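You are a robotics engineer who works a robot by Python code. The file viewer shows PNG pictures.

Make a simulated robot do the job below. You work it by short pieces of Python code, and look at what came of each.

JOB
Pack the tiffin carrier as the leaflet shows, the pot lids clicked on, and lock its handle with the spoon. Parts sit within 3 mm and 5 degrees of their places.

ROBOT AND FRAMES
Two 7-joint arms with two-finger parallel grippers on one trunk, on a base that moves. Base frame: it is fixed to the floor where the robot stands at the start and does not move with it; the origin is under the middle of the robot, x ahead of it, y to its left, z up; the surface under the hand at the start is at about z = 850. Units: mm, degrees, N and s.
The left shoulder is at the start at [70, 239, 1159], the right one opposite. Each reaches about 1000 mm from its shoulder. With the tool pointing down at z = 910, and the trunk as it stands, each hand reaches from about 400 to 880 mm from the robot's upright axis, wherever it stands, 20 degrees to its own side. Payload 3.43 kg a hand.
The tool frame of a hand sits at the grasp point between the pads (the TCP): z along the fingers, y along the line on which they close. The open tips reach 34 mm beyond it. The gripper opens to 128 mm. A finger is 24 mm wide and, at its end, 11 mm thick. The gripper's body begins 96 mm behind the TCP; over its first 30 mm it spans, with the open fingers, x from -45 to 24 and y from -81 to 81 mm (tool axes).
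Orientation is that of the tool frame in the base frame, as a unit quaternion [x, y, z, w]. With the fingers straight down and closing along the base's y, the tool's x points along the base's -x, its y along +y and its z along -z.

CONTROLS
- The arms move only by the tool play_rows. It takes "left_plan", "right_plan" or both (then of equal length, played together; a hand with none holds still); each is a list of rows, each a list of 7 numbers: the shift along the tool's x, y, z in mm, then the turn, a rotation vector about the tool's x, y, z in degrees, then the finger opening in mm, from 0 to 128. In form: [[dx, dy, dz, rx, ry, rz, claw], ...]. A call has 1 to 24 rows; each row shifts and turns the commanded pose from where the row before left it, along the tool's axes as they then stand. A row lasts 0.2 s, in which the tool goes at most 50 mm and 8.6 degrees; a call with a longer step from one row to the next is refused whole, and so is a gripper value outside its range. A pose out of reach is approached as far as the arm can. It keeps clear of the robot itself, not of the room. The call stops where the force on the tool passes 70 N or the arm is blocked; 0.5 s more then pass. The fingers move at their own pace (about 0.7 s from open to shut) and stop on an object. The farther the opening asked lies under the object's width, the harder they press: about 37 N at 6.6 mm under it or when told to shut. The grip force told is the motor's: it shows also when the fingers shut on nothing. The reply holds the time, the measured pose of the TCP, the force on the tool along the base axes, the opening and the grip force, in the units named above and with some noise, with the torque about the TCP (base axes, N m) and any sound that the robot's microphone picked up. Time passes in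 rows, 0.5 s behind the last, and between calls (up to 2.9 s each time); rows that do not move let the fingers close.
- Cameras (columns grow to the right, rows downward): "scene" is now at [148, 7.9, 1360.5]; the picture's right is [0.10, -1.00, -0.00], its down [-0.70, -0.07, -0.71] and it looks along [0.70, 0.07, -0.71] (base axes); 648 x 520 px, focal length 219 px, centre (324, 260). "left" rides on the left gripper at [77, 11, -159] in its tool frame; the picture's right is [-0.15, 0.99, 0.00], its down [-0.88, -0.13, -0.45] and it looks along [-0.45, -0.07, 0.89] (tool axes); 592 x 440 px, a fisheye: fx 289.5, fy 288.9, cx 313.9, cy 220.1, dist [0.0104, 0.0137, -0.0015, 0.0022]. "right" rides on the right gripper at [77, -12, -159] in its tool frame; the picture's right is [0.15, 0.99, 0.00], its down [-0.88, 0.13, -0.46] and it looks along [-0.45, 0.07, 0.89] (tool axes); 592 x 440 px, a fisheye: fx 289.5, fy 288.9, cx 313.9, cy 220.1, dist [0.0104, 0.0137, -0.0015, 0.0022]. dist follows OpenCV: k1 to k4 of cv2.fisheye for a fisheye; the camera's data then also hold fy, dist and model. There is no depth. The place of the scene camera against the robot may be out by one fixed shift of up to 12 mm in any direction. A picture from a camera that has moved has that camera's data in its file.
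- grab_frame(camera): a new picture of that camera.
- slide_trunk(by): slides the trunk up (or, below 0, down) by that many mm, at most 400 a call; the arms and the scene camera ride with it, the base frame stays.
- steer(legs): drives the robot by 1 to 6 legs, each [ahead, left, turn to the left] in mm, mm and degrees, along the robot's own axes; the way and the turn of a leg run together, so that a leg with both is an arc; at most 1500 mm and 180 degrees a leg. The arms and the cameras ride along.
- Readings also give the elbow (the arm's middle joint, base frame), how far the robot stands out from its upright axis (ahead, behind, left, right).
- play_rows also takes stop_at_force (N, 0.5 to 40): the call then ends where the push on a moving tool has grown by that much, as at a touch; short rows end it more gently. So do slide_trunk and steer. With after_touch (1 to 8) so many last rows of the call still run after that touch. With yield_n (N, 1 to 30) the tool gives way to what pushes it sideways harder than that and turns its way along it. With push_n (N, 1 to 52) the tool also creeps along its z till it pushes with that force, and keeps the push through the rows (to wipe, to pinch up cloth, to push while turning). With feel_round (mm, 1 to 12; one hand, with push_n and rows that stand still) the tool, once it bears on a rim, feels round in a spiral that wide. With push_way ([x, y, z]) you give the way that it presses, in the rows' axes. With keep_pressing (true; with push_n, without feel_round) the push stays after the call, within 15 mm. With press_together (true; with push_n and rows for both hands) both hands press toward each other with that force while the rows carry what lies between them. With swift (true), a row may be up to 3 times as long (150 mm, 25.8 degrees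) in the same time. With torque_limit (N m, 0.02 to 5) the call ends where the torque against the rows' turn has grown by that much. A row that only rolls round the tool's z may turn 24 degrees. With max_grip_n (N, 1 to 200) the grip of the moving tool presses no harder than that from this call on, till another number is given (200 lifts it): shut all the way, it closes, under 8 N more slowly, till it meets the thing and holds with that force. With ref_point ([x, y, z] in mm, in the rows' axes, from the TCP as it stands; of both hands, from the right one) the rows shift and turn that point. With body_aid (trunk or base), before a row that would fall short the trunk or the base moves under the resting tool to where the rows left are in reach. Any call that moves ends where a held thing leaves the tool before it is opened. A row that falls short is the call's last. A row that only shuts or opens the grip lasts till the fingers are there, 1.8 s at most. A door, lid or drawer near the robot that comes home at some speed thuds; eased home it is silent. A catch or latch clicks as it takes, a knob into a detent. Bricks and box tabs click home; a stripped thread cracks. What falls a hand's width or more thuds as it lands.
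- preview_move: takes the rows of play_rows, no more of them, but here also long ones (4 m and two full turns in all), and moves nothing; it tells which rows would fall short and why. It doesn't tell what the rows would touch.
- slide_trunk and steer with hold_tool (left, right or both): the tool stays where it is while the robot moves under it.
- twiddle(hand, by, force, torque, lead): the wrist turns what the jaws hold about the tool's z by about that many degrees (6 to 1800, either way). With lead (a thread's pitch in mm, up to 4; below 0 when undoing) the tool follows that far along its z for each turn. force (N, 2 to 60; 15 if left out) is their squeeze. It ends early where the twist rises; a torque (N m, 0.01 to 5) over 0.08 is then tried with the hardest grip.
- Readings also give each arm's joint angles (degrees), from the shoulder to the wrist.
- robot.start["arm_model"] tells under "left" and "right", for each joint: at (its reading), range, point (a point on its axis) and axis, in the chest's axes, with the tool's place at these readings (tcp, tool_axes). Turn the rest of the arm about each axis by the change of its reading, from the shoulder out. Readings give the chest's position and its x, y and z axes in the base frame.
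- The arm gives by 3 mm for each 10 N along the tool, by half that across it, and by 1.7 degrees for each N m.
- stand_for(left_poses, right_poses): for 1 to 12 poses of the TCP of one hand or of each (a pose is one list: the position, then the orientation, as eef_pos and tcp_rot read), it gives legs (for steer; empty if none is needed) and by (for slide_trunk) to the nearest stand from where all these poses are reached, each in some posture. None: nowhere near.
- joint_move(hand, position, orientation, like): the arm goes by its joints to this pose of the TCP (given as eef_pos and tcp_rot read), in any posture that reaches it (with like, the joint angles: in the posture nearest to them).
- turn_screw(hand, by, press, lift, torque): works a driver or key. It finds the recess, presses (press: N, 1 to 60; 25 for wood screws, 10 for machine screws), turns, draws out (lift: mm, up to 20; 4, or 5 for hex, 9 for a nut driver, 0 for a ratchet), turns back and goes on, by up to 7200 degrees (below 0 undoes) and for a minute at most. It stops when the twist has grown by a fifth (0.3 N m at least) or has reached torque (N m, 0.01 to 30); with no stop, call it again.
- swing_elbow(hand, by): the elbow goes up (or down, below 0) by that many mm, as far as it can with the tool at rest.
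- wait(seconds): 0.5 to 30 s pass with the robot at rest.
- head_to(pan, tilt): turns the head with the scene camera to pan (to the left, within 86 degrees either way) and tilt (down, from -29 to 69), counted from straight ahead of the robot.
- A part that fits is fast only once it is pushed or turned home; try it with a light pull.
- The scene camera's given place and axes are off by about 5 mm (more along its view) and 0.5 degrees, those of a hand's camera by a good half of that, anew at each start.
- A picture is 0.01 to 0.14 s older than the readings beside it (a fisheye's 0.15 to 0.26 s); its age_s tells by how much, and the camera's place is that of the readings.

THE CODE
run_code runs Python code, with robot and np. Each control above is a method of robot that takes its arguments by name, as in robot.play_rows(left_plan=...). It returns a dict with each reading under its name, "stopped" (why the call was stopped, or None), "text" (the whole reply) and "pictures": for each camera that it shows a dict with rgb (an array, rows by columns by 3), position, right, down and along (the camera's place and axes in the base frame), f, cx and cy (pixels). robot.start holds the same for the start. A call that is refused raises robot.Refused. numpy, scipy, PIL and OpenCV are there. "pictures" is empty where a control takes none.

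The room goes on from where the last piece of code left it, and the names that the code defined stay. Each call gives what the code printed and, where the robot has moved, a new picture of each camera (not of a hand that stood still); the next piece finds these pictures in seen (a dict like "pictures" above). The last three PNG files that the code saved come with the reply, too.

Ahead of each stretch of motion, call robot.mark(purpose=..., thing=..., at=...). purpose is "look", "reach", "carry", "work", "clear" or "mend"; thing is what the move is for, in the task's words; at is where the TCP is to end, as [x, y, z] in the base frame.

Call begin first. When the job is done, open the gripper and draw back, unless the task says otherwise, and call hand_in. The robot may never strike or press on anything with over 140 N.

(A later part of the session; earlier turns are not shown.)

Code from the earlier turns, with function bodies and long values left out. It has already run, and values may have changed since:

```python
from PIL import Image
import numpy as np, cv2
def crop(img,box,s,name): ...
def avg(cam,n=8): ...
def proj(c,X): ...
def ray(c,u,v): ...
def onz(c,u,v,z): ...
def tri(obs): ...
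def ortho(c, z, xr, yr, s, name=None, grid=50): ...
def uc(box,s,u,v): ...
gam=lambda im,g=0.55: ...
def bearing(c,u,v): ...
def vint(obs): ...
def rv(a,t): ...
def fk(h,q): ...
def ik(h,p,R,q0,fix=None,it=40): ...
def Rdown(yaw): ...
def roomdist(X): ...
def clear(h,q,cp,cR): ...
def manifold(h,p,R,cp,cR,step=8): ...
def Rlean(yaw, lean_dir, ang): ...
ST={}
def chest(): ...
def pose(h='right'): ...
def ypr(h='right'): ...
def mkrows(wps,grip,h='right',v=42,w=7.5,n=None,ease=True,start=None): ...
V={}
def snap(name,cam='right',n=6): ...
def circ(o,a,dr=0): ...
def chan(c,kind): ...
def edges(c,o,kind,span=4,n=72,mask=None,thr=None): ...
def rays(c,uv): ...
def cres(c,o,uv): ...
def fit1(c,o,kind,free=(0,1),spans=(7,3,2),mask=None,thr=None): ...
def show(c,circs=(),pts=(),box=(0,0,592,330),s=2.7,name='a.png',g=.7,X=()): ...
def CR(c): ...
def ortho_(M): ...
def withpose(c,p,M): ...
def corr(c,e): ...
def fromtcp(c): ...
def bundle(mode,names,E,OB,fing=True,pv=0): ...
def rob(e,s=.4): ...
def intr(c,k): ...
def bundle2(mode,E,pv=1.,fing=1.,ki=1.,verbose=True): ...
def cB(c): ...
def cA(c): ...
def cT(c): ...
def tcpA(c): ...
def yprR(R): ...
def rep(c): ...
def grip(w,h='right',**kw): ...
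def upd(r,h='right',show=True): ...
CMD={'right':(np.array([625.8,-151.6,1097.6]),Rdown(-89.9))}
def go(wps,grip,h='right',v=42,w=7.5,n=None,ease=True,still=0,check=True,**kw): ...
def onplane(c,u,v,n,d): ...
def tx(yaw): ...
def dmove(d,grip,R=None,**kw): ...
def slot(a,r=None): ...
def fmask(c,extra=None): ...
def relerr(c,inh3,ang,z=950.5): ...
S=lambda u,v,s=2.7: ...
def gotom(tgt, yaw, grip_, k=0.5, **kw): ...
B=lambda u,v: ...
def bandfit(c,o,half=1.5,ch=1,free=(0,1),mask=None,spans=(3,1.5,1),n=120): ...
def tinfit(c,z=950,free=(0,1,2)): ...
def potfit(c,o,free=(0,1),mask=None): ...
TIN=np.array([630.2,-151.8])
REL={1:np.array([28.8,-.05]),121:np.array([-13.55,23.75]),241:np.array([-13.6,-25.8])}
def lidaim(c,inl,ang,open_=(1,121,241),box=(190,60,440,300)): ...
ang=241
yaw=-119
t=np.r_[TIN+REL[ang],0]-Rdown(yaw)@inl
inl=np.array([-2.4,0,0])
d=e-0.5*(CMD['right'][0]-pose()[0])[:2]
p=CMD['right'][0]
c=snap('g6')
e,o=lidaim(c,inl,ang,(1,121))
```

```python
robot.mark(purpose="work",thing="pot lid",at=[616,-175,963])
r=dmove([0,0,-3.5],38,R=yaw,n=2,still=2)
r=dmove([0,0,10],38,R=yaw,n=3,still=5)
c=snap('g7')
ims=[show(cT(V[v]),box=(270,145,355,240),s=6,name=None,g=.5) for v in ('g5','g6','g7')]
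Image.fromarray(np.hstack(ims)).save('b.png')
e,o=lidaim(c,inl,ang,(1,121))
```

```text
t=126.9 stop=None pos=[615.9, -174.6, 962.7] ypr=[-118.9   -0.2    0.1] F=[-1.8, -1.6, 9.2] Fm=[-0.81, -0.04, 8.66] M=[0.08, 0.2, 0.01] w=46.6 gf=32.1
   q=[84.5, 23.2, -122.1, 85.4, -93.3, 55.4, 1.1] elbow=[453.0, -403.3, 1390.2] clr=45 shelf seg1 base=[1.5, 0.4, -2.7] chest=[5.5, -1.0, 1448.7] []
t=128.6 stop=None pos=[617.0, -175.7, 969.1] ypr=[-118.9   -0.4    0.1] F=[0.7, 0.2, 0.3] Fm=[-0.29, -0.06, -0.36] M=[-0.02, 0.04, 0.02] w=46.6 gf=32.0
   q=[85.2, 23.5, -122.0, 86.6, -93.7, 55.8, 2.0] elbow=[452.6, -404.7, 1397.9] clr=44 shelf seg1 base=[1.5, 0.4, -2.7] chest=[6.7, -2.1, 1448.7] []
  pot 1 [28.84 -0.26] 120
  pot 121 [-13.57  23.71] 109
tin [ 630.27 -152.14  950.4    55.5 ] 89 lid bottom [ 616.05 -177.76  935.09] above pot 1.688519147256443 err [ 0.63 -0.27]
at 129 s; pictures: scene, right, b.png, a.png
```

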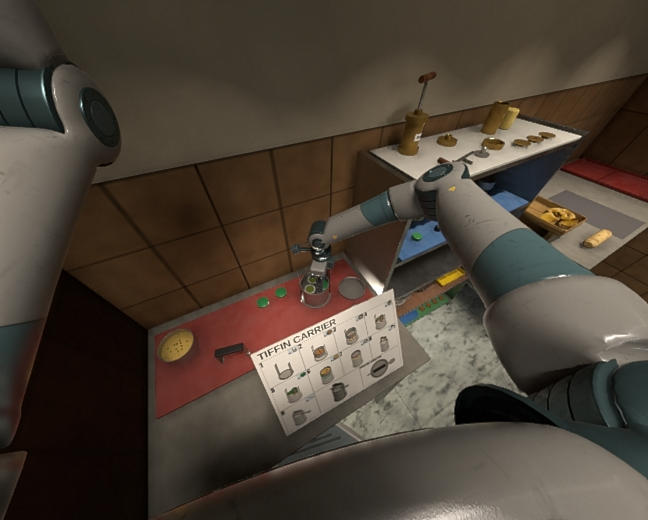

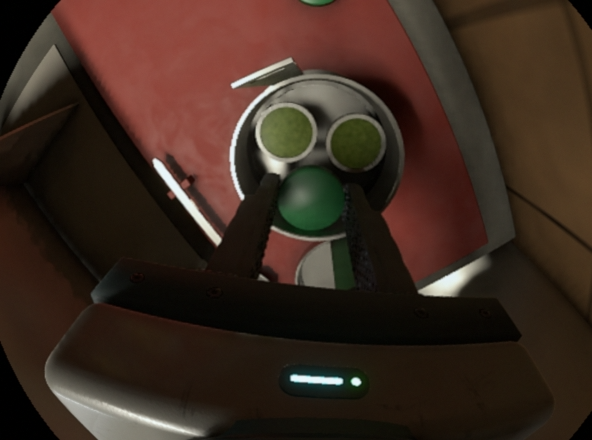

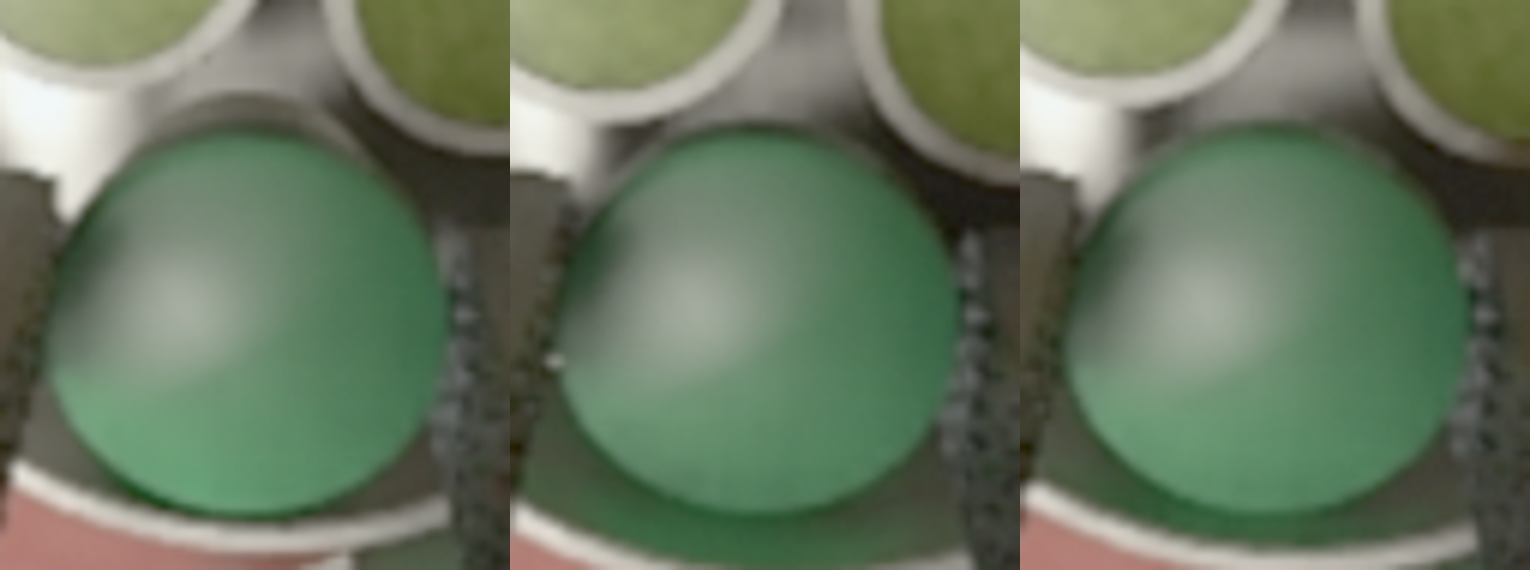

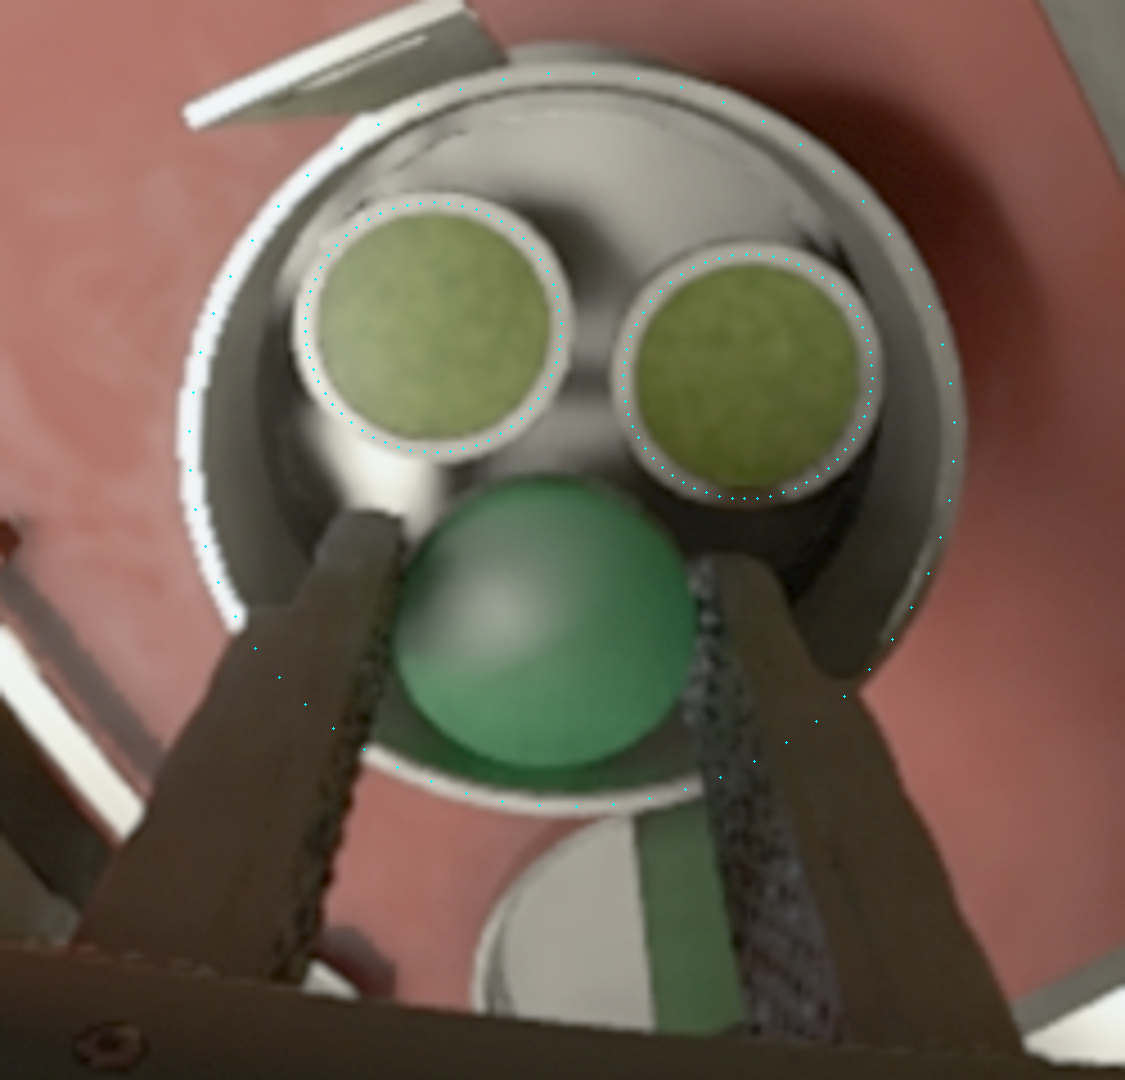

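```python
r=dmove([0.3,-0.1,-11],38,R=yaw,v=2,stop_at_force=3)
robot.mark(purpose="clear",thing="pot lid",at=[617,-175,1010])
r=grip(51)
r=dmove([0,0,50],51,R=yaw,v=22,still=1)
c=snap('g8');o,uv=tinfit(c)
Q=[potfit(cB(c),[*slot(a),o[2]-17,19.35],mask=fmask(c))[0] for a in (1,121)]
l,_=fit1(cB(c),[*slot(241),o[2]-14.5,24],'lid',free=(0,1,3),mask=fmask(c));print(o,[q[:2]-o[:2] for q in Q+[l]],l[3])
show(cB(c),[o,l]+Q,box=(190,60,440,300),s=4.5)
yaw=-68;t=np.array([683.2,-15.7,0])-3.5*tx(yaw)
robot.mark(purpose="reach",thing="pot lid",at=(t+[0,0,896]).round().tolist())
r=go([((660,-150,1030),-100),((690,-95,1020),-85),(t+[0,-8,960],-70),(t+[0,0,915],yaw)],64,v=32,still=2)
c=snap('h1');l,uv=fit1(cB(c),[683.2,-15.7,868,24],'lid',free=(0,1,3),mask=fmask(c));print(l,len(uv))
```

```text
t=130.2 stop=stopped in row 6 (right hand): the force on the tool changed by as much as was asked; the  pos=[617.8, -175.3, 962.2] ypr=[-118.9   -0.2   -0. ] F=[-0.2, -0.2, 0.2] Fm=None M=[0.03, 0.05, 0.0] w=46.6 gf=32.3
   q=[84.6, 23.3, -121.9, 85.7, -93.6, 55.6, 1.4] elbow=[453.3, -402.7, 1391.5] clr=43 shelf seg1 base=[1.5, 0.4, -2.7] chest=[6.9, -2.0, 1448.6] []
t=130.8 stop=None pos=[617.8, -175.5, 962.0] ypr=[-118.9   -0.3    0. ] F=[-0.6, -0.2, 0.7] Fm=[-0.09, 0.38, 0.42] M=[0.01, 0.0, 0.0] w=50.7 gf=0.1
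   q=[84.6, 23.4, -121.9, 85.8, -93.8, 55.6, 1.5] elbow=[449.2, -404.8, 1397.2] clr=43 shelf seg1 base=[1.5, 0.4, -2.7] chest=[6.9, -2.1, 1448.6] []
t=132.1 stop=None pos=[616.5, -174.0, 1013.7] ypr=[-118.9   -0.3    0. ] F=[0.2, 0.0, 0.5] Fm=None M=[-0.01, -0.02, 0.03] w=50.7 gf=0.1
   q=[89.0, 25.1, -120.3, 90.4, -91.8, 59.1, 2.5] elbow=[451.5, -417.8, 1425.5] clr=48 shelf seg1 base=[1.5, 0.4, -2.7] chest=[7.0, -2.1, 1448.7] []
[ 629.13 -152.44  950.48   55.5 ] [array([28.83, -0.41]), array([-13.3,  23.7]), array([-13.6 , -25.78])] 23.969406020360008
t=135.3 stop=None pos=[685.5, -17.9, 916.0] ypr=[-68.2   0.   -0. ] F=[0.0, 0.0, -0.2] Fm=[0.27, -0.03, -0.18] M=[0.0, 0.02, 0.02] w=64.5 gf=0.0
   q=[73.8, -0.8, -114.8, 49.7, -87.2, 60.9, -61.0] elbow=[467.2, -225.4, 1316.0] clr=48 back seg2 base=[1.5, 0.4, -2.7] chest=[6.0, -0.5, 1448.5] []
[683.19 -15.88 868.    24.06] 72
at 135 s; pictures: scene, right, a.png
```

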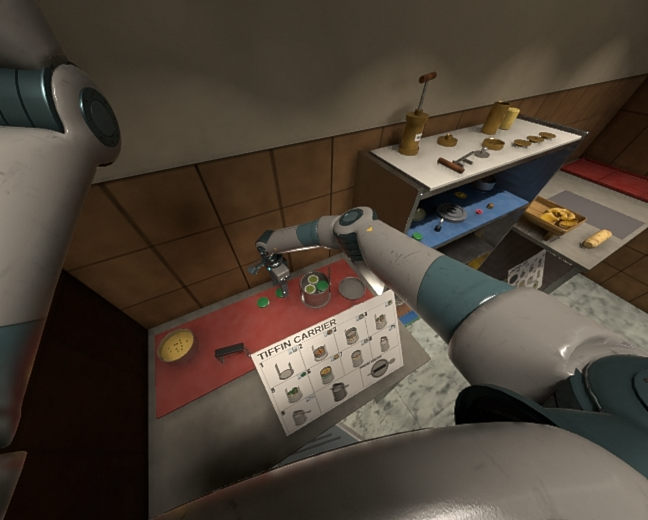

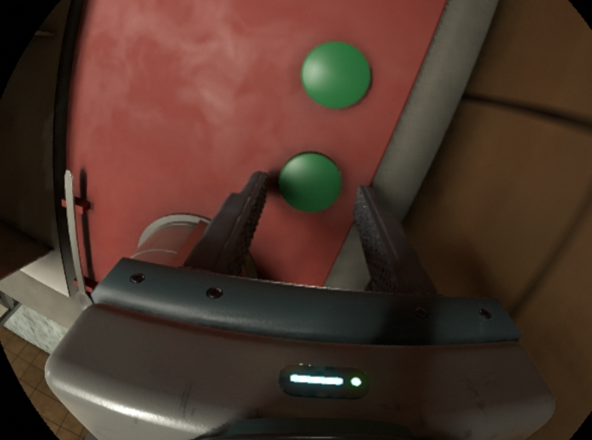

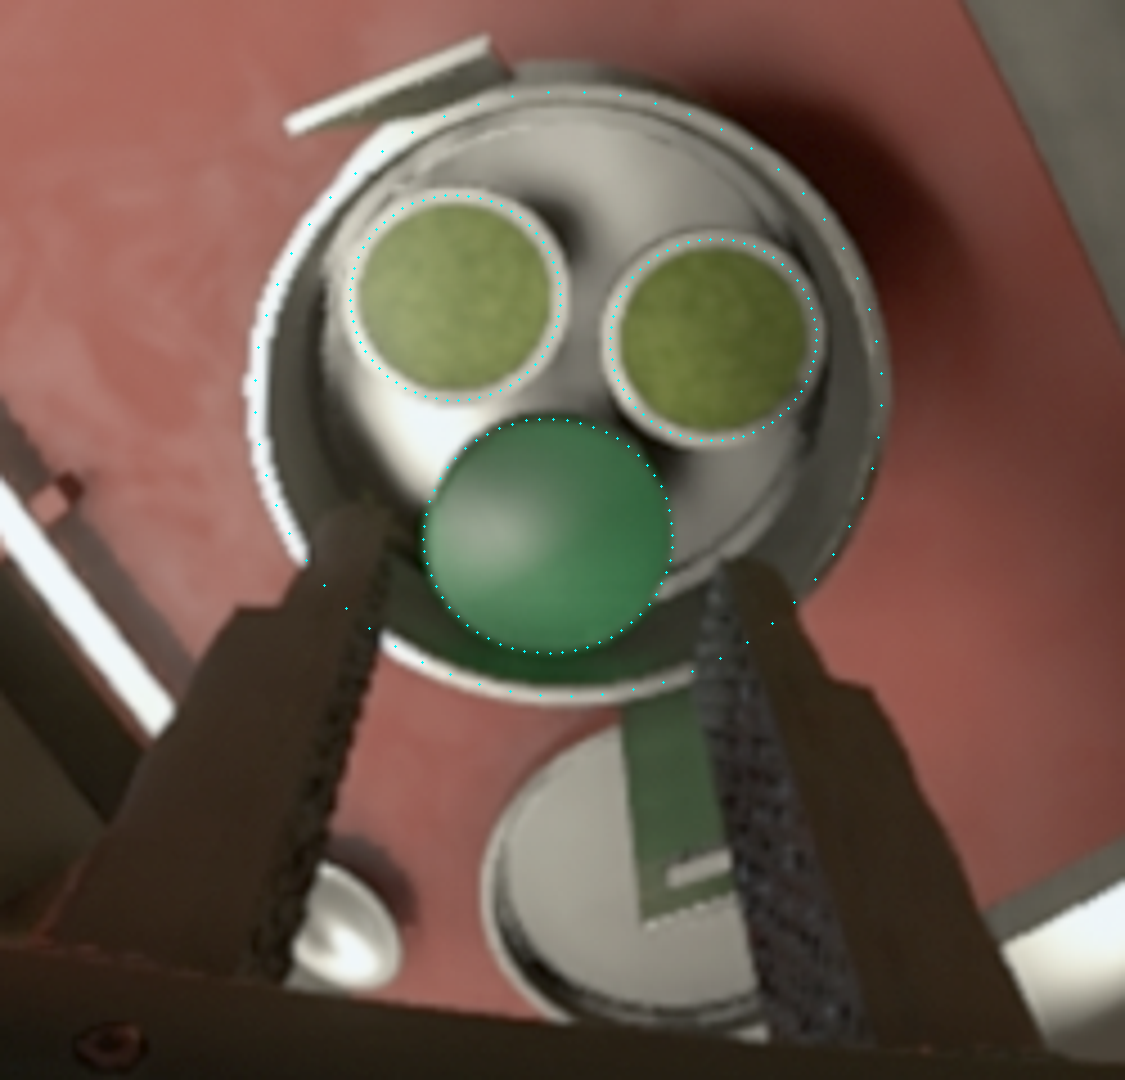

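```python
def picklid(l,yaw,dx):
    t=np.r_[l[:2],0]-dx*tx(yaw)+0.5*np.r_[(CMD['right'][0]-pose()[0])[:2],0]
    r=go([(t+[0,0,901],yaw),(t+[0,0,890],yaw)],64,v=3.5,stop_at_force=2.5)
    r=grip(38);assert 44<ST['right_grip_width']<49
picklid(l,yaw,2.7)
c=snap('h2');l2,uv=fit1(cT(c),[2.7,0,27.7,24],'lid',free=(0,1,3),mask=fmask(c));print(l2,len(uv))
inl=np.array([l2[0],0,0]);ang=121;yaw=-60
REL={1:np.array([28.8,-.2]),121:np.array([-13.35,23.9]),241:np.array([-13.6,-25.8])}
t=np.r_[TIN+REL[ang],0]-Rdown(yaw)@inl
robot.mark(purpose="carry",thing="pot lid",at=(t+[0,0,963]).round().tolist())
p=CMD['right'][0]
r=go([(p+[-2,-2,70],-67),((655,-50,1066),-63),(t+[0,0,1064],yaw),(t+[0,0,1003],yaw)],38,v=32,still=2)
c=snap('h3');e,o=lidaim(c,inl,ang,(1,121));print(fit1(cT(c),[2.4,0,27.7,24],'lid',free=(0,1,3),mask=fmask(c),spans=(3,2))[0])
print('lid1',fit1(cB(c),[658.4,63,867,24.2],'lid')[0])
```

```text
t=137.4 stop=stopped in row 8 (right hand): the force on the tool changed by as much as was asked; the  pos=[685.1, -20.7, 896.1] ypr=[-67.8  -0.1  -0.1] F=[-0.6, -0.1, 1.6] Fm=None M=[0.0, -0.06, -0.05] w=64.4 gf=0.1
   q=[71.7, -1.6, -114.8, 46.4, -87.4, 60.0, -63.3] elbow=[460.9, -220.5, 1301.8] clr=48 back seg2 base=[1.5, 0.4, -2.7] chest=[6.0, -0.6, 1448.4] []
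t=138.5 stop=None pos=[684.8, -20.7, 896.6] ypr=[-67.8  -0.1   0.1] F=[0.9, 0.4, 1.9] Fm=[0.62, 0.32, 1.93] M=[-0.03, -0.04, -0.02] w=46.1 gf=36.5
   q=[71.9, -1.4, -114.8, 46.9, -87.6, 59.8, -63.0] elbow=[462.7, -219.7, 1304.8] clr=49 back seg2 base=[1.5, 0.4, -2.7] chest=[6.0, -0.4, 1448.4] []
[ 5.13 -0.15 27.7  23.98] 48
t=142.5 stop=None pos=[618.2, -134.7, 1003.2] ypr=[-60.2   0.   -0.5] F=[-0.5, -0.2, 0.0] Fm=[0.17, -0.12, -0.52] M=[0.02, -0.05, -0.01] w=46.1 gf=36.6
   q=[85.9, 21.0, -116.9, 87.4, -93.3, 61.8, -54.3] elbow=[464.2, -387.5, 1403.8] clr=62 shelf seg1 base=[1.5, 0.4, -2.7] chest=[6.1, -1.6, 1449.1] []
  pot 1 [29.82 -1.07] 32
  pot 121 [-12.8   23.91] 29
tin [ 630.18 -153.11  947.92   55.5 ] 67 lid bottom [ 615.63 -130.55  969.16] above pot 38.24358561224733 err [1.2  1.34]
[ 4.85 -0.48 27.7  23.99]
lid1 [657.6   62.52 867.    24.2 ]
at 143 s; pictures: scene, right, a.png
```

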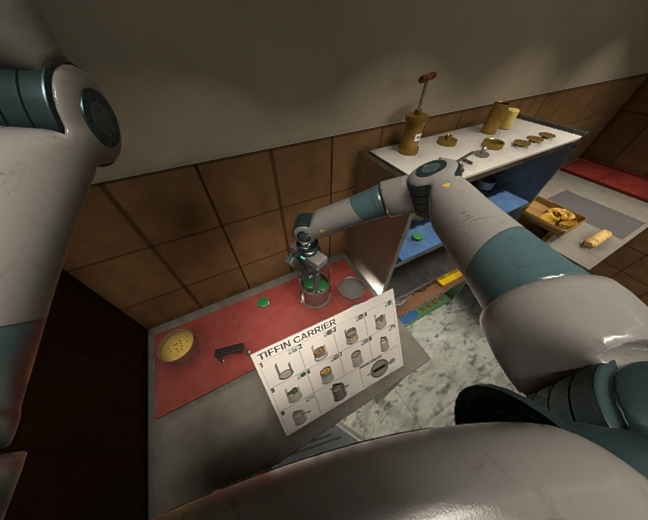

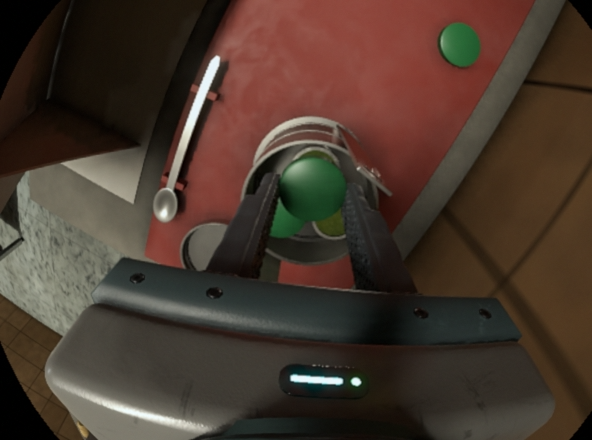

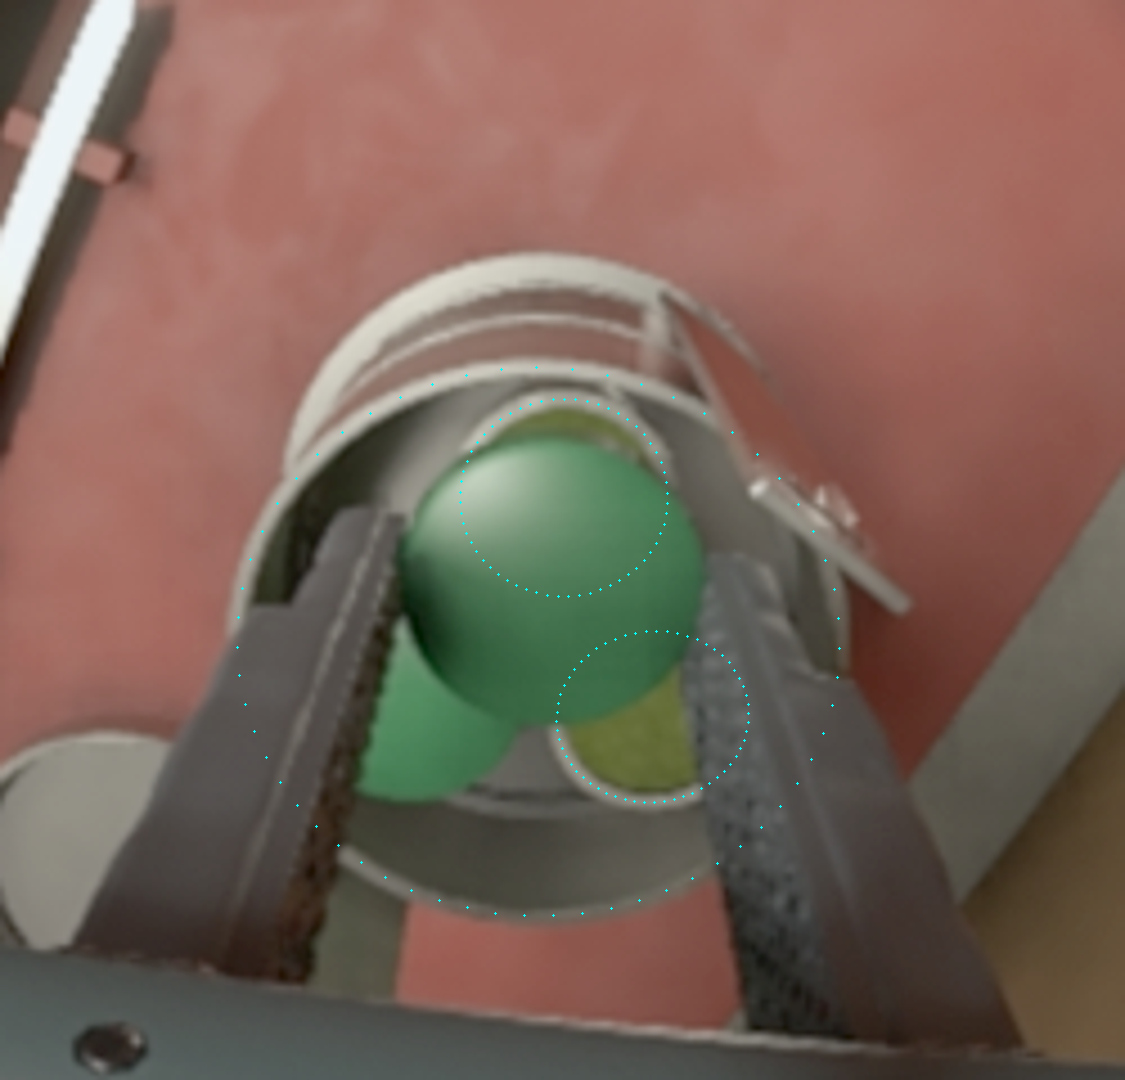

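```python
REL[121]=np.array([-13.1,23.9]);inl=np.array([5,-.2,0]);e,o=lidaim(V['h3'],inl,ang,())
d=e-0.5*(CMD['right'][0]-pose()[0])[:2];p=CMD['right'][0]
r=go([(p+[*d,-8],yaw),(np.r_[p[:2]+d,974],yaw)],38,v=5,still=2,stop_at_force=3)
c=snap('h4');e,o=lidaim(c,inl,ang,(1,121));print(tinfit(c,950,(0,1))[0])
```

```text
tin [ 630.18 -153.11  947.92   55.5 ] 67 lid bottom [ 615.52 -130.77  969.16] above pot 38.24554515311911 err [1.56 1.55]
t=144.5 stop=None pos=[620.1, -132.2, 972.8] ypr=[-60.    0.    0.2] F=[0.0, 0.0, -0.1] Fm=[0.18, 0.09, -0.14] M=[0.0, -0.01, -0.02] w=46.1 gf=36.4
   q=[83.0, 20.1, -117.2, 84.5, -94.6, 59.8, -55.4] elbow=[458.7, -379.5, 1383.0] clr=60 shelf seg1 base=[1.5, 0.4, -2.7] chest=[6.1, -1.6, 1449.1] []
  pot 1 [30.05 -1.09] 55
  pot 121 [nan nan] 0
tin [ 630.75 -152.98  945.67   55.5 ] 46 lid bottom [ 617.4  -127.88  938.81] above pot 10.145581625116392 err [ 0.25 -1.2 ]
[ 630.77 -151.66  950.     55.5 ]
at 145 s; pictures: scene, right, a.png
```

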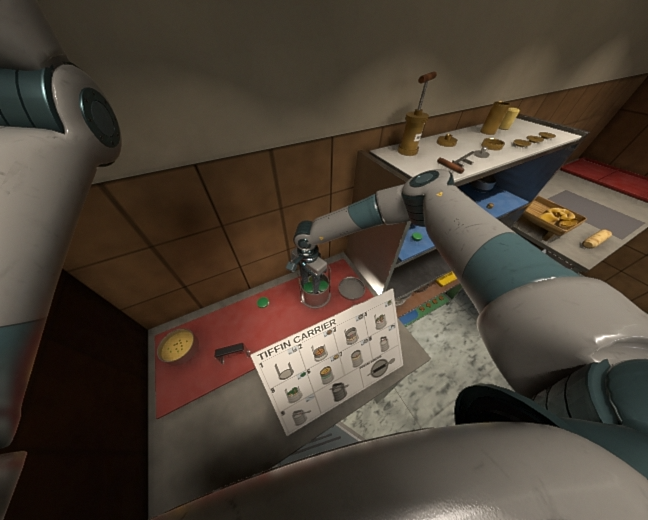

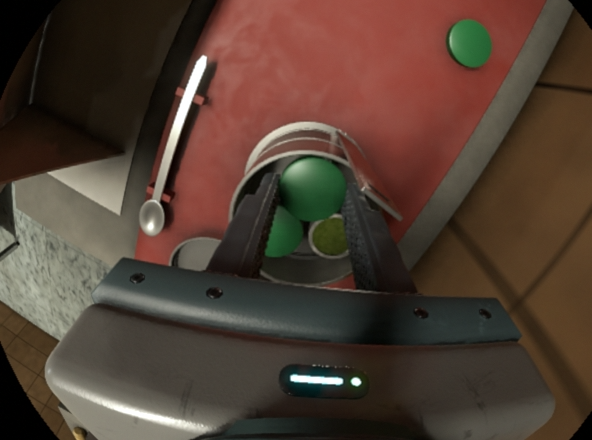

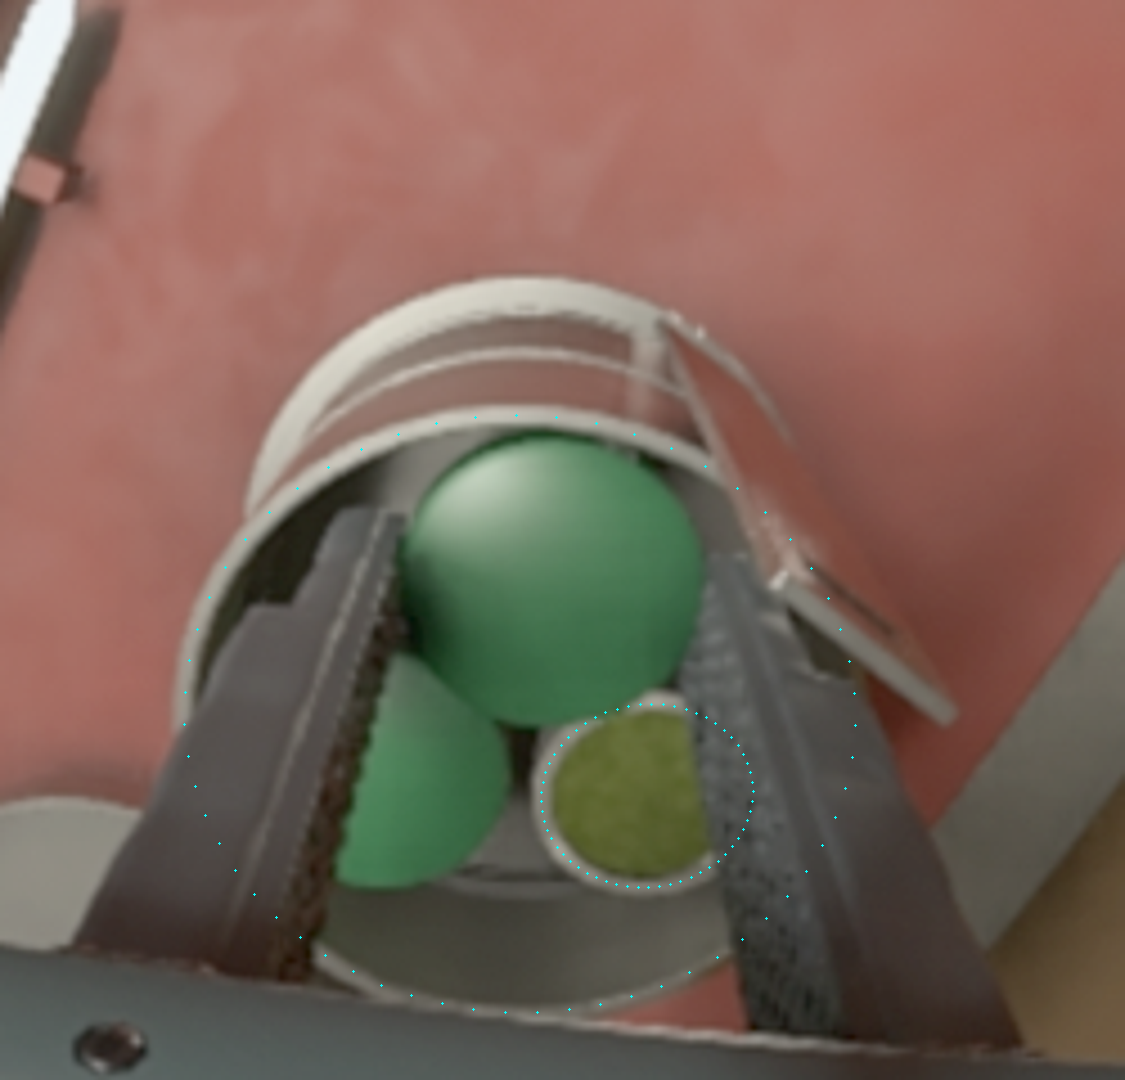

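```python
robot.mark(purpose="work",thing="pot lid",at=[620,-132,962])
p=CMD['right'][0]
r=go([(p+[.1,-.4,-2],yaw),(p+[.1,-.4,-18],yaw)],38,v=1.6,stop_at_force=8)
c=snap('h5');e,o=lidaim(c,inl,ang,(1,));print(tinfit(c,950,(0,1))[0],fit1(cT(c),[5,0,27.7,24],'lid',free=(0,1,3),mask=fmask(c),spans=(3,2))[0])
```

```text
t=147.3 stop=stopped in row 11 (right hand): the force on the tool changed by as much as was asked; the pos=[621.2, -131.6, 964.1] ypr=[-60.    0.2   0.1] F=[-0.4, -0.4, 1.7] Fm=None M=[-0.03, 0.0, 0.0] w=46.1 gf=36.2
   q=[81.9, 19.7, -117.2, 83.2, -94.9, 59.3, -55.9] elbow=[460.7, -378.6, 1375.2] clr=60 shelf seg1 base=[1.5, 0.4, -2.7] chest=[6.3, -1.5, 1449.0] ['heard: snap']
  pot 1 [28.75 -0.47] 74
tin [ 630.99 -151.7   950.89   55.5 ] 42 lid bottom [ 618.41 -127.3   930.12] above pot -3.7680990252094944 err [-0.55 -0.63]
[ 631.   -151.98  950.     55.5 ] [ 4.79 -0.13 27.7  23.87]
at 147 s; pictures: scene, right, a.png
```

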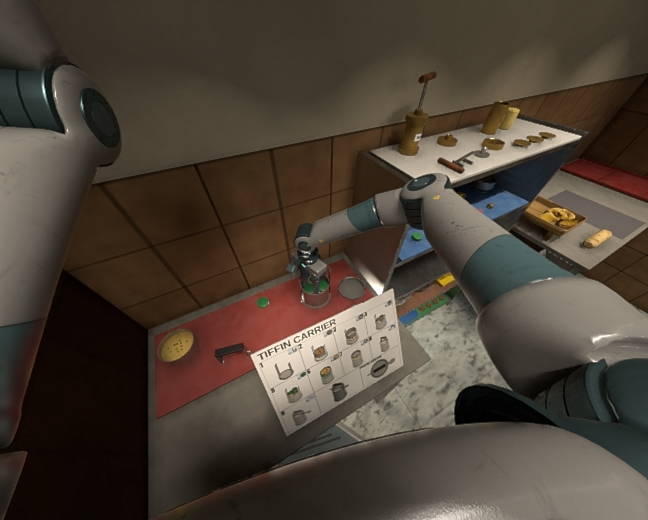

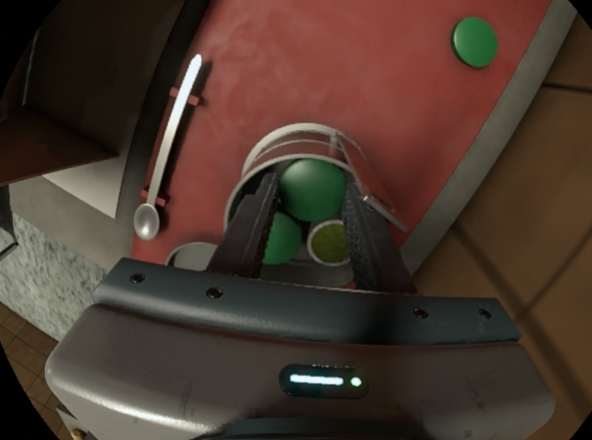

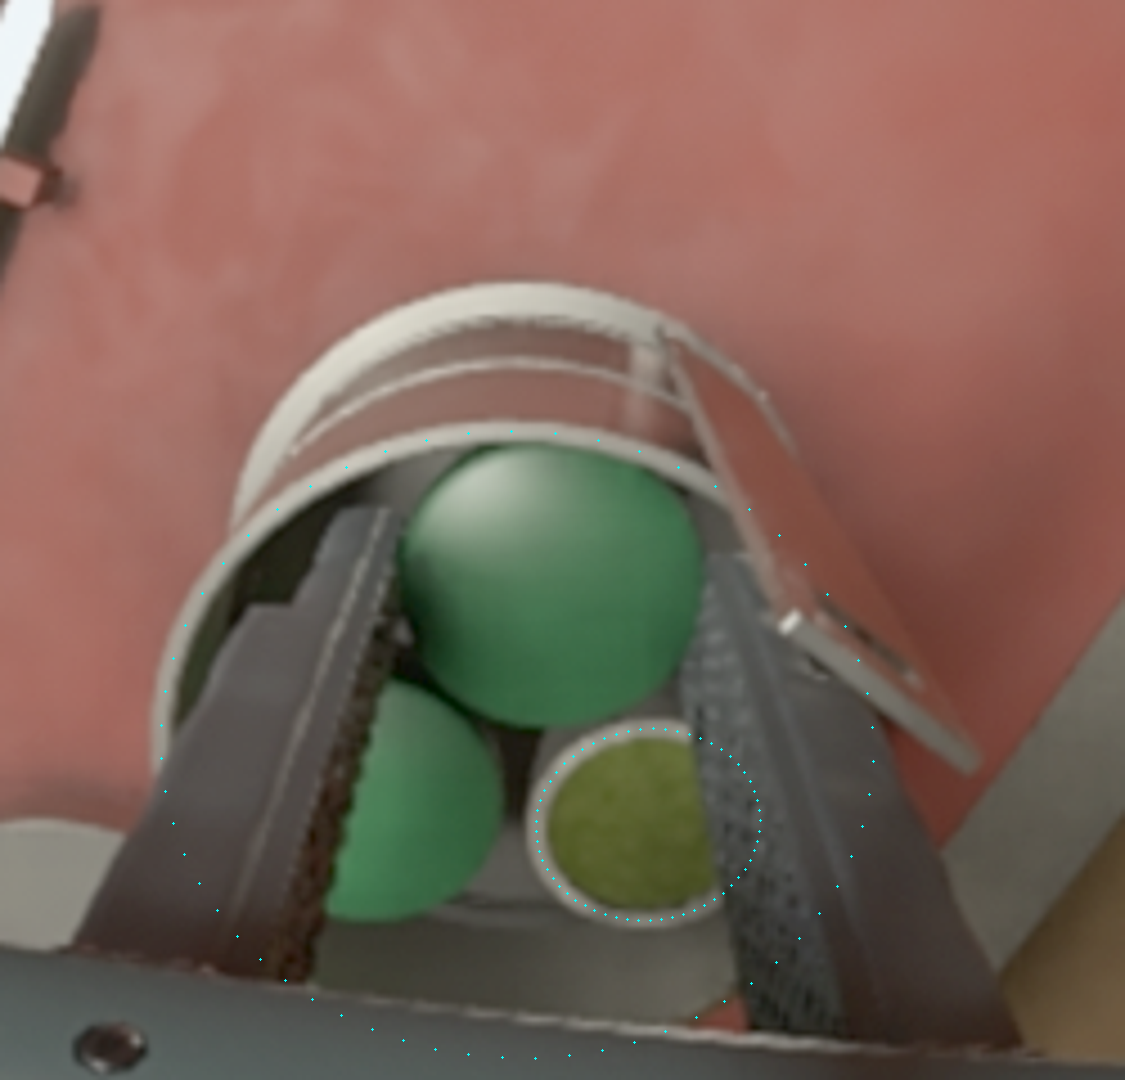

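```python
r=dmove([-1.5,0,4.5],38,R=yaw,n=2,still=6)
c=snap('h6');REL[121]=np.array([-14.5,24.5]);e,o=lidaim(c,inl,ang,(1,))
d=np.clip(.6*e,-1,1)
r=dmove([*d,-9],38,R=yaw,v=2,stop_at_force=3)
c=snap('h7');e,o=lidaim(c,inl,ang,(1,))
```

```text
t=148.9 stop=None pos=[619.6, -132.0, 967.1] ypr=[-60.    0.2   0.1] F=[-0.4, 0.2, -0.6] Fm=[-0.23, 0.03, -0.37] M=[-0.01, 0.02, 0.05] w=46.1 gf=36.5
   q=[82.3, 20.0, -117.1, 84.1, -95.1, 59.5, -55.3] elbow=[461.6, -380.7, 1376.0] clr=60 shelf seg1 base=[1.5, 0.4, -2.7] chest=[6.1, -1.6, 1449.1] []
  pot 1 [28.63 -0.39] 70
tin [ 631.42 -152.29  950.08   55.5 ] 40 lid bottom [ 616.81 -127.7   933.12] above pot 0.036137440774950846 err [ 0.02 -0.19]
t=150.3 stop=stopped in row 4 (right hand): the force on the tool changed by as much as was asked; the  pos=[618.3, -130.8, 964.3] ypr=[-60.    0.1   0.2] F=[-0.3, 0.1, 0.8] Fm=None M=[0.01, 0.0, 0.03] w=46.1 gf=36.7
   q=[81.8, 19.8, -117.1, 83.4, -95.1, 59.3, -55.7] elbow=[460.8, -379.3, 1373.8] clr=60 shelf seg1 base=[1.5, 0.4, -2.7] chest=[6.1, -1.5, 1449.1] []
  pot 1 [28.4  -0.25] 72
tin [ 629.46 -150.43  952.12   55.5 ] 40 lid bottom [ 615.54 -126.44  930.32] above pot -4.8013692363293785 err [-0.78  0.48]
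at 150 s; pictures: scene, a.png
```

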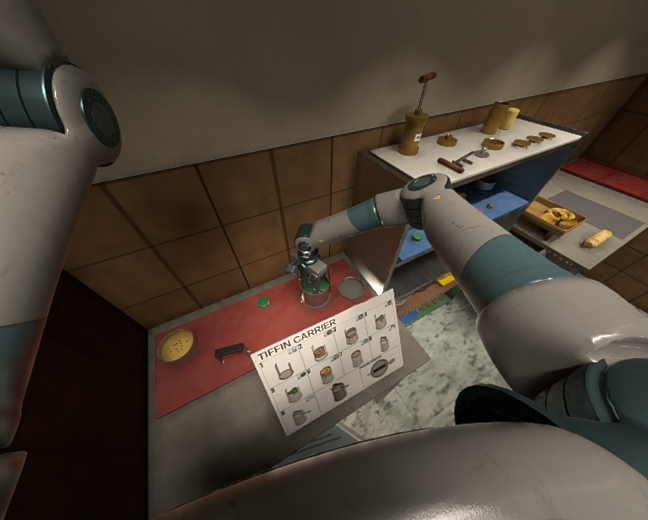

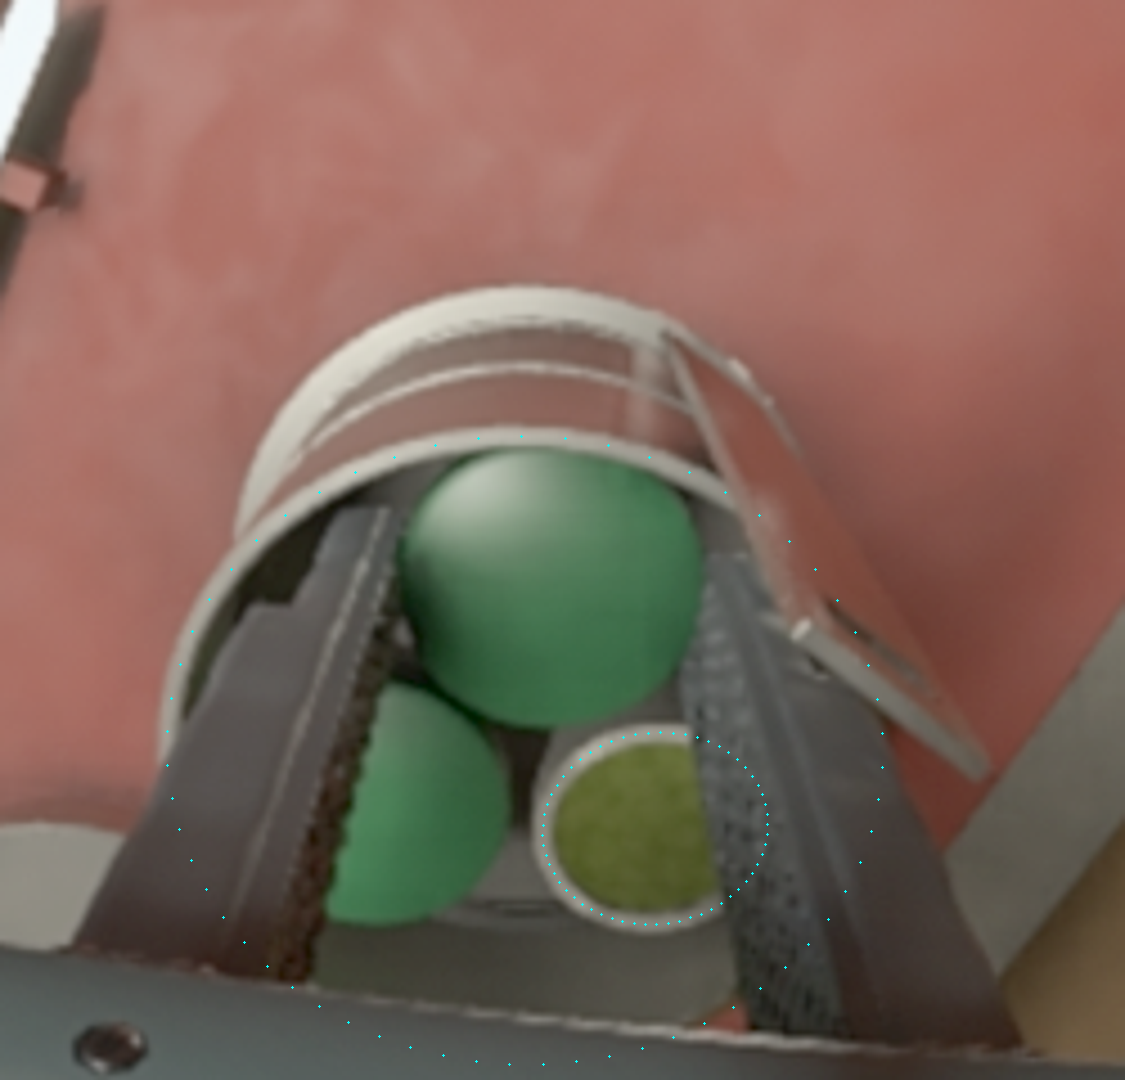

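```python
robot.mark(purpose="clear",thing="pot lid",at=[618,-131,1064])
r=grip(50.5)
p=CMD['right'][0];yaw2=-8;t=np.array([658.4,63,0])+3.3*tx(yaw2)
r=go([(p+[0,0,45],yaw),(p+[1,2,100],yaw+5)],50.5,v=28)
robot.mark(purpose="reach",thing="pot lid",at=(t+[0,0,896]).round().tolist())
yaw=yaw2
r=go([((638,-25,1062),-32),(t+[0,-5,960],-10),(t+[0,0,908],yaw)],64,v=34,still=2)
c=snap('i1');l,uv=fit1(cB(c),[658.4,63,868,24],'lid',free=(0,1,3),mask=fmask(c));print(l,len(uv))
picklid(l,yaw,-3.3)
c=snap('i2');l2,uv=fit1(cT(c),[-3.3,0,27.7,24],'lid',free=(0,1,3),mask=fmask(c));print(l2,len(uv))
show(cT(c),[l2],box=(235,120,395,270),s=5,name='b.png',g=.5)
```

```text
t=150.8 stop=None pos=[619.6, -132.8, 963.7] ypr=[-60.    0.1   0.2] F=[-0.4, 0.2, 0.2] Fm=[0.09, 0.23, -0.12] M=[-0.04, -0.03, 0.01] w=50.1 gf=0.1
   q=[81.8, 19.8, -117.1, 83.5, -95.1, 59.3, -55.6] elbow=[459.4, -378.5, 1376.2] clr=60 shelf seg1 base=[1.5, 0.4, -2.7] chest=[6.2, -1.6, 1449.1] []
t=152.3 stop=None pos=[619.5, -129.7, 1063.1] ypr=[-55.3  -0.3   0.1] F=[0.1, -0.9, -0.5] Fm=None M=[0.0, 0.01, -0.01] w=50.1 gf=0.1
   q=[90.2, 22.8, -113.8, 91.7, -91.0, 66.0, -58.2] elbow=[458.8, -400.5, 1436.7] clr=75 shelf seg1 base=[1.5, 0.4, -2.7] chest=[6.0, -1.6, 1449.1] []
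t=155.5 stop=None pos=[654.7, 62.6, 907.4] ypr=[-7.8  0.  -0.3] F=[-0.3, 0.6, -0.3] Fm=[0.18, -0.23, -0.27] M=[0.0, -0.02, -0.02] w=64.1 gf=0.0
   q=[71.4, -8.6, -113.2, 46.3, -90.3, 63.0, -116.0] elbow=[456.4, -164.8, 1298.5] clr=61 back seg2 base=[1.5, 0.4, -2.7] chest=[6.8, 0.0, 1445.6] []
[658.25  62.96 868.    24.03] 60
t=157.1 stop=stopped in row 6 (right hand): the force on the tool changed by as much as was asked; the  pos=[655.2, 63.5, 895.5] ypr=[-7.7  0.1 -0.2] F=[-1.5, -0.2, 1.5] Fm=None M=[0.05, 0.02, 0.03] w=64.3 gf=0.1
   q=[70.0, -9.4, -113.2, 43.6, -90.3, 62.5, -117.7] elbow=[449.7, -158.4, 1291.1] clr=61 back seg2 base=[1.5, 0.4, -2.7] chest=[6.5, -0.2, 1445.6] []
t=157.7 stop=None pos=[655.1, 63.8, 895.4] ypr=[-8.1  0.2 -0.1] F=[1.0, 0.7, 0.5] Fm=[-0.33, 0.06, 1.06] M=[0.08, -0.07, -0.03] w=46.4 gf=31.3
   q=[70.0, -9.3, -113.2, 43.9, -90.3, 62.4, -117.0] elbow=[454.2, -159.0, 1295.8] clr=61 back seg2 base=[1.5, 0.4, -2.7] chest=[6.9, 0.1, 1445.6] []
[-3.58  0.33 27.7  24.39] 37
at 158 s; pictures: scene, right, b.png
```

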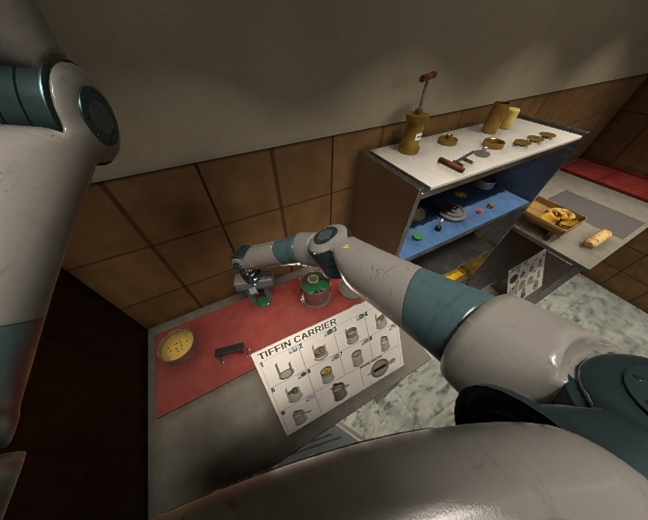

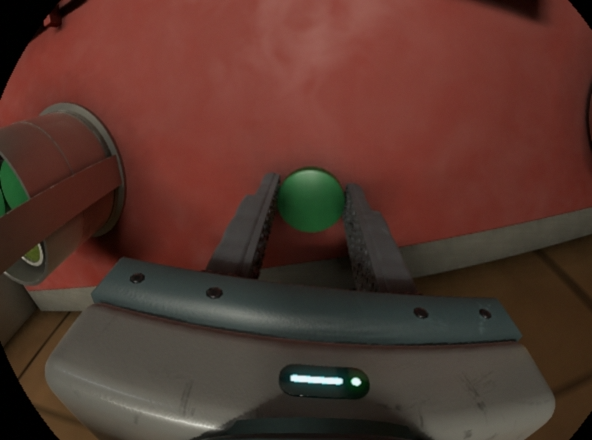

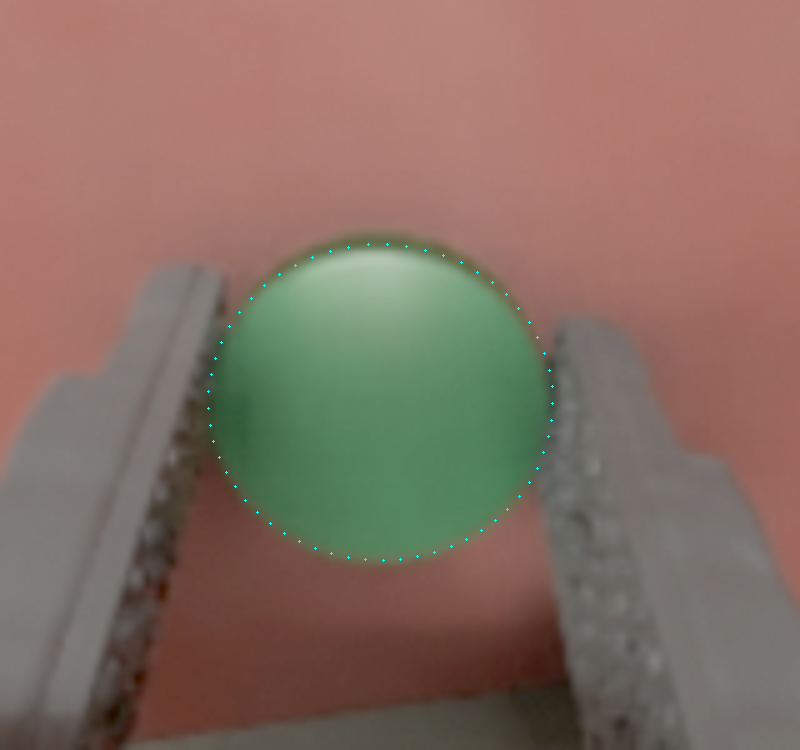

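```python
inl=np.array([-3.7,0.1,0]);ang=1;yaw=0
t=np.r_[TIN+REL[ang],0]-Rdown(yaw)@inl
robot.mark(purpose="carry",thing="pot lid",at=(t+[0,0,963]).round().tolist())
p=CMD['right'][0]
r=go([(p+[0,-6,70],-7),((660,-40,1066),-3),(t+[0,0,1064],yaw),(t+[0,0,1003],yaw)],38,v=34,still=2)
c=snap('i3');e,o=lidaim(c,inl,ang,(1,));print(fit1(cT(c),[-3.6,0,27.7,24],'lid',free=(0,1,3),mask=fmask(c),spans=(3,2))[0])
def lids(c,o,angs,inl=None):
    mk=fmask(c,None if inl is None else [[inl[0],inl[1],27,26],[inl[0],inl[1],35,26]])
    Ls=[fit1(cB(c),[*(o[:2]+REL[a]),o[2]-14.5,24],'lid',free=(0,1,3),mask=mk,spans=(4,2))[0] for a in angs];print('lids',[(q[:2]-o[:2],q[3].round(2)) for q in Ls]);return Ls
lids(c,o,(121,241),inl)
assert np.linalg.norm(e)<4
d=e-0.5*(CMD['right'][0]-pose()[0])[:2];p=CMD['right'][0]
r=go([(p+[*d,-8],yaw),(np.r_[p[:2]+d,976],yaw)],38,v=5,still=3,stop_at_force=3)
c=snap('i4');e,o=lidaim(c,inl,ang,());lids(c,o,(121,241),inl)
```

```text
t=161.9 stop=None pos=[654.4, -152.0, 1003.4] ypr=[-0.2  0.  -0.2] F=[-0.1, 0.3, 0.4] Fm=[-0.01, -0.11, -0.28] M=[-0.03, 0.05, -0.01] w=46.4 gf=31.2
   q=[83.3, 21.3, -112.6, 79.7, -92.4, 64.4, -122.0] elbow=[457.4, -386.1, 1388.8] clr=52 shelf seg1 base=[1.5, 0.4, -2.7] chest=[6.8, -0.1, 1448.6] []
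  pot 1 [29.04  0.22] 23
tin [ 630.74 -151.18  949.57   55.5 ] 67 lid bottom [ 658.1  -152.05  969.4 ] above pot 36.825641297985726 err [1.44 0.67]
[-3.35  0.42 27.7  24.63]
lids [(array([-13.52,  24.6 ]), np.float64(23.98)), (array([-13.68, -25.81]), np.float64(24.04))]
t=163.9 stop=None pos=[654.1, -150.9, 975.9] ypr=[ 0.2 -0.1  0.2] F=[0.7, 1.4, 0.4] Fm=[-0.21, -0.14, -0.08] M=[0.03, -0.01, -0.01] w=46.4 gf=30.9
   q=[80.8, 20.6, -112.9, 77.3, -93.5, 62.4, -123.4] elbow=[458.4, -381.8, 1369.1] clr=53 shelf seg1 base=[1.5, 0.4, -2.7] chest=[6.9, 0.0, 1448.6] []
tin [ 629.51 -151.62  948.83   55.5 ] 76 lid bottom [ 657.87 -150.65  941.91] above pot 10.081950707604506 err [ 0.44 -1.17]
lids [(array([-13.35,  24.57]), np.float64(23.97)), (array([-13.46, -25.67]), np.float64(23.95))]
at 164 s; pictures: scene, right, a.png
```

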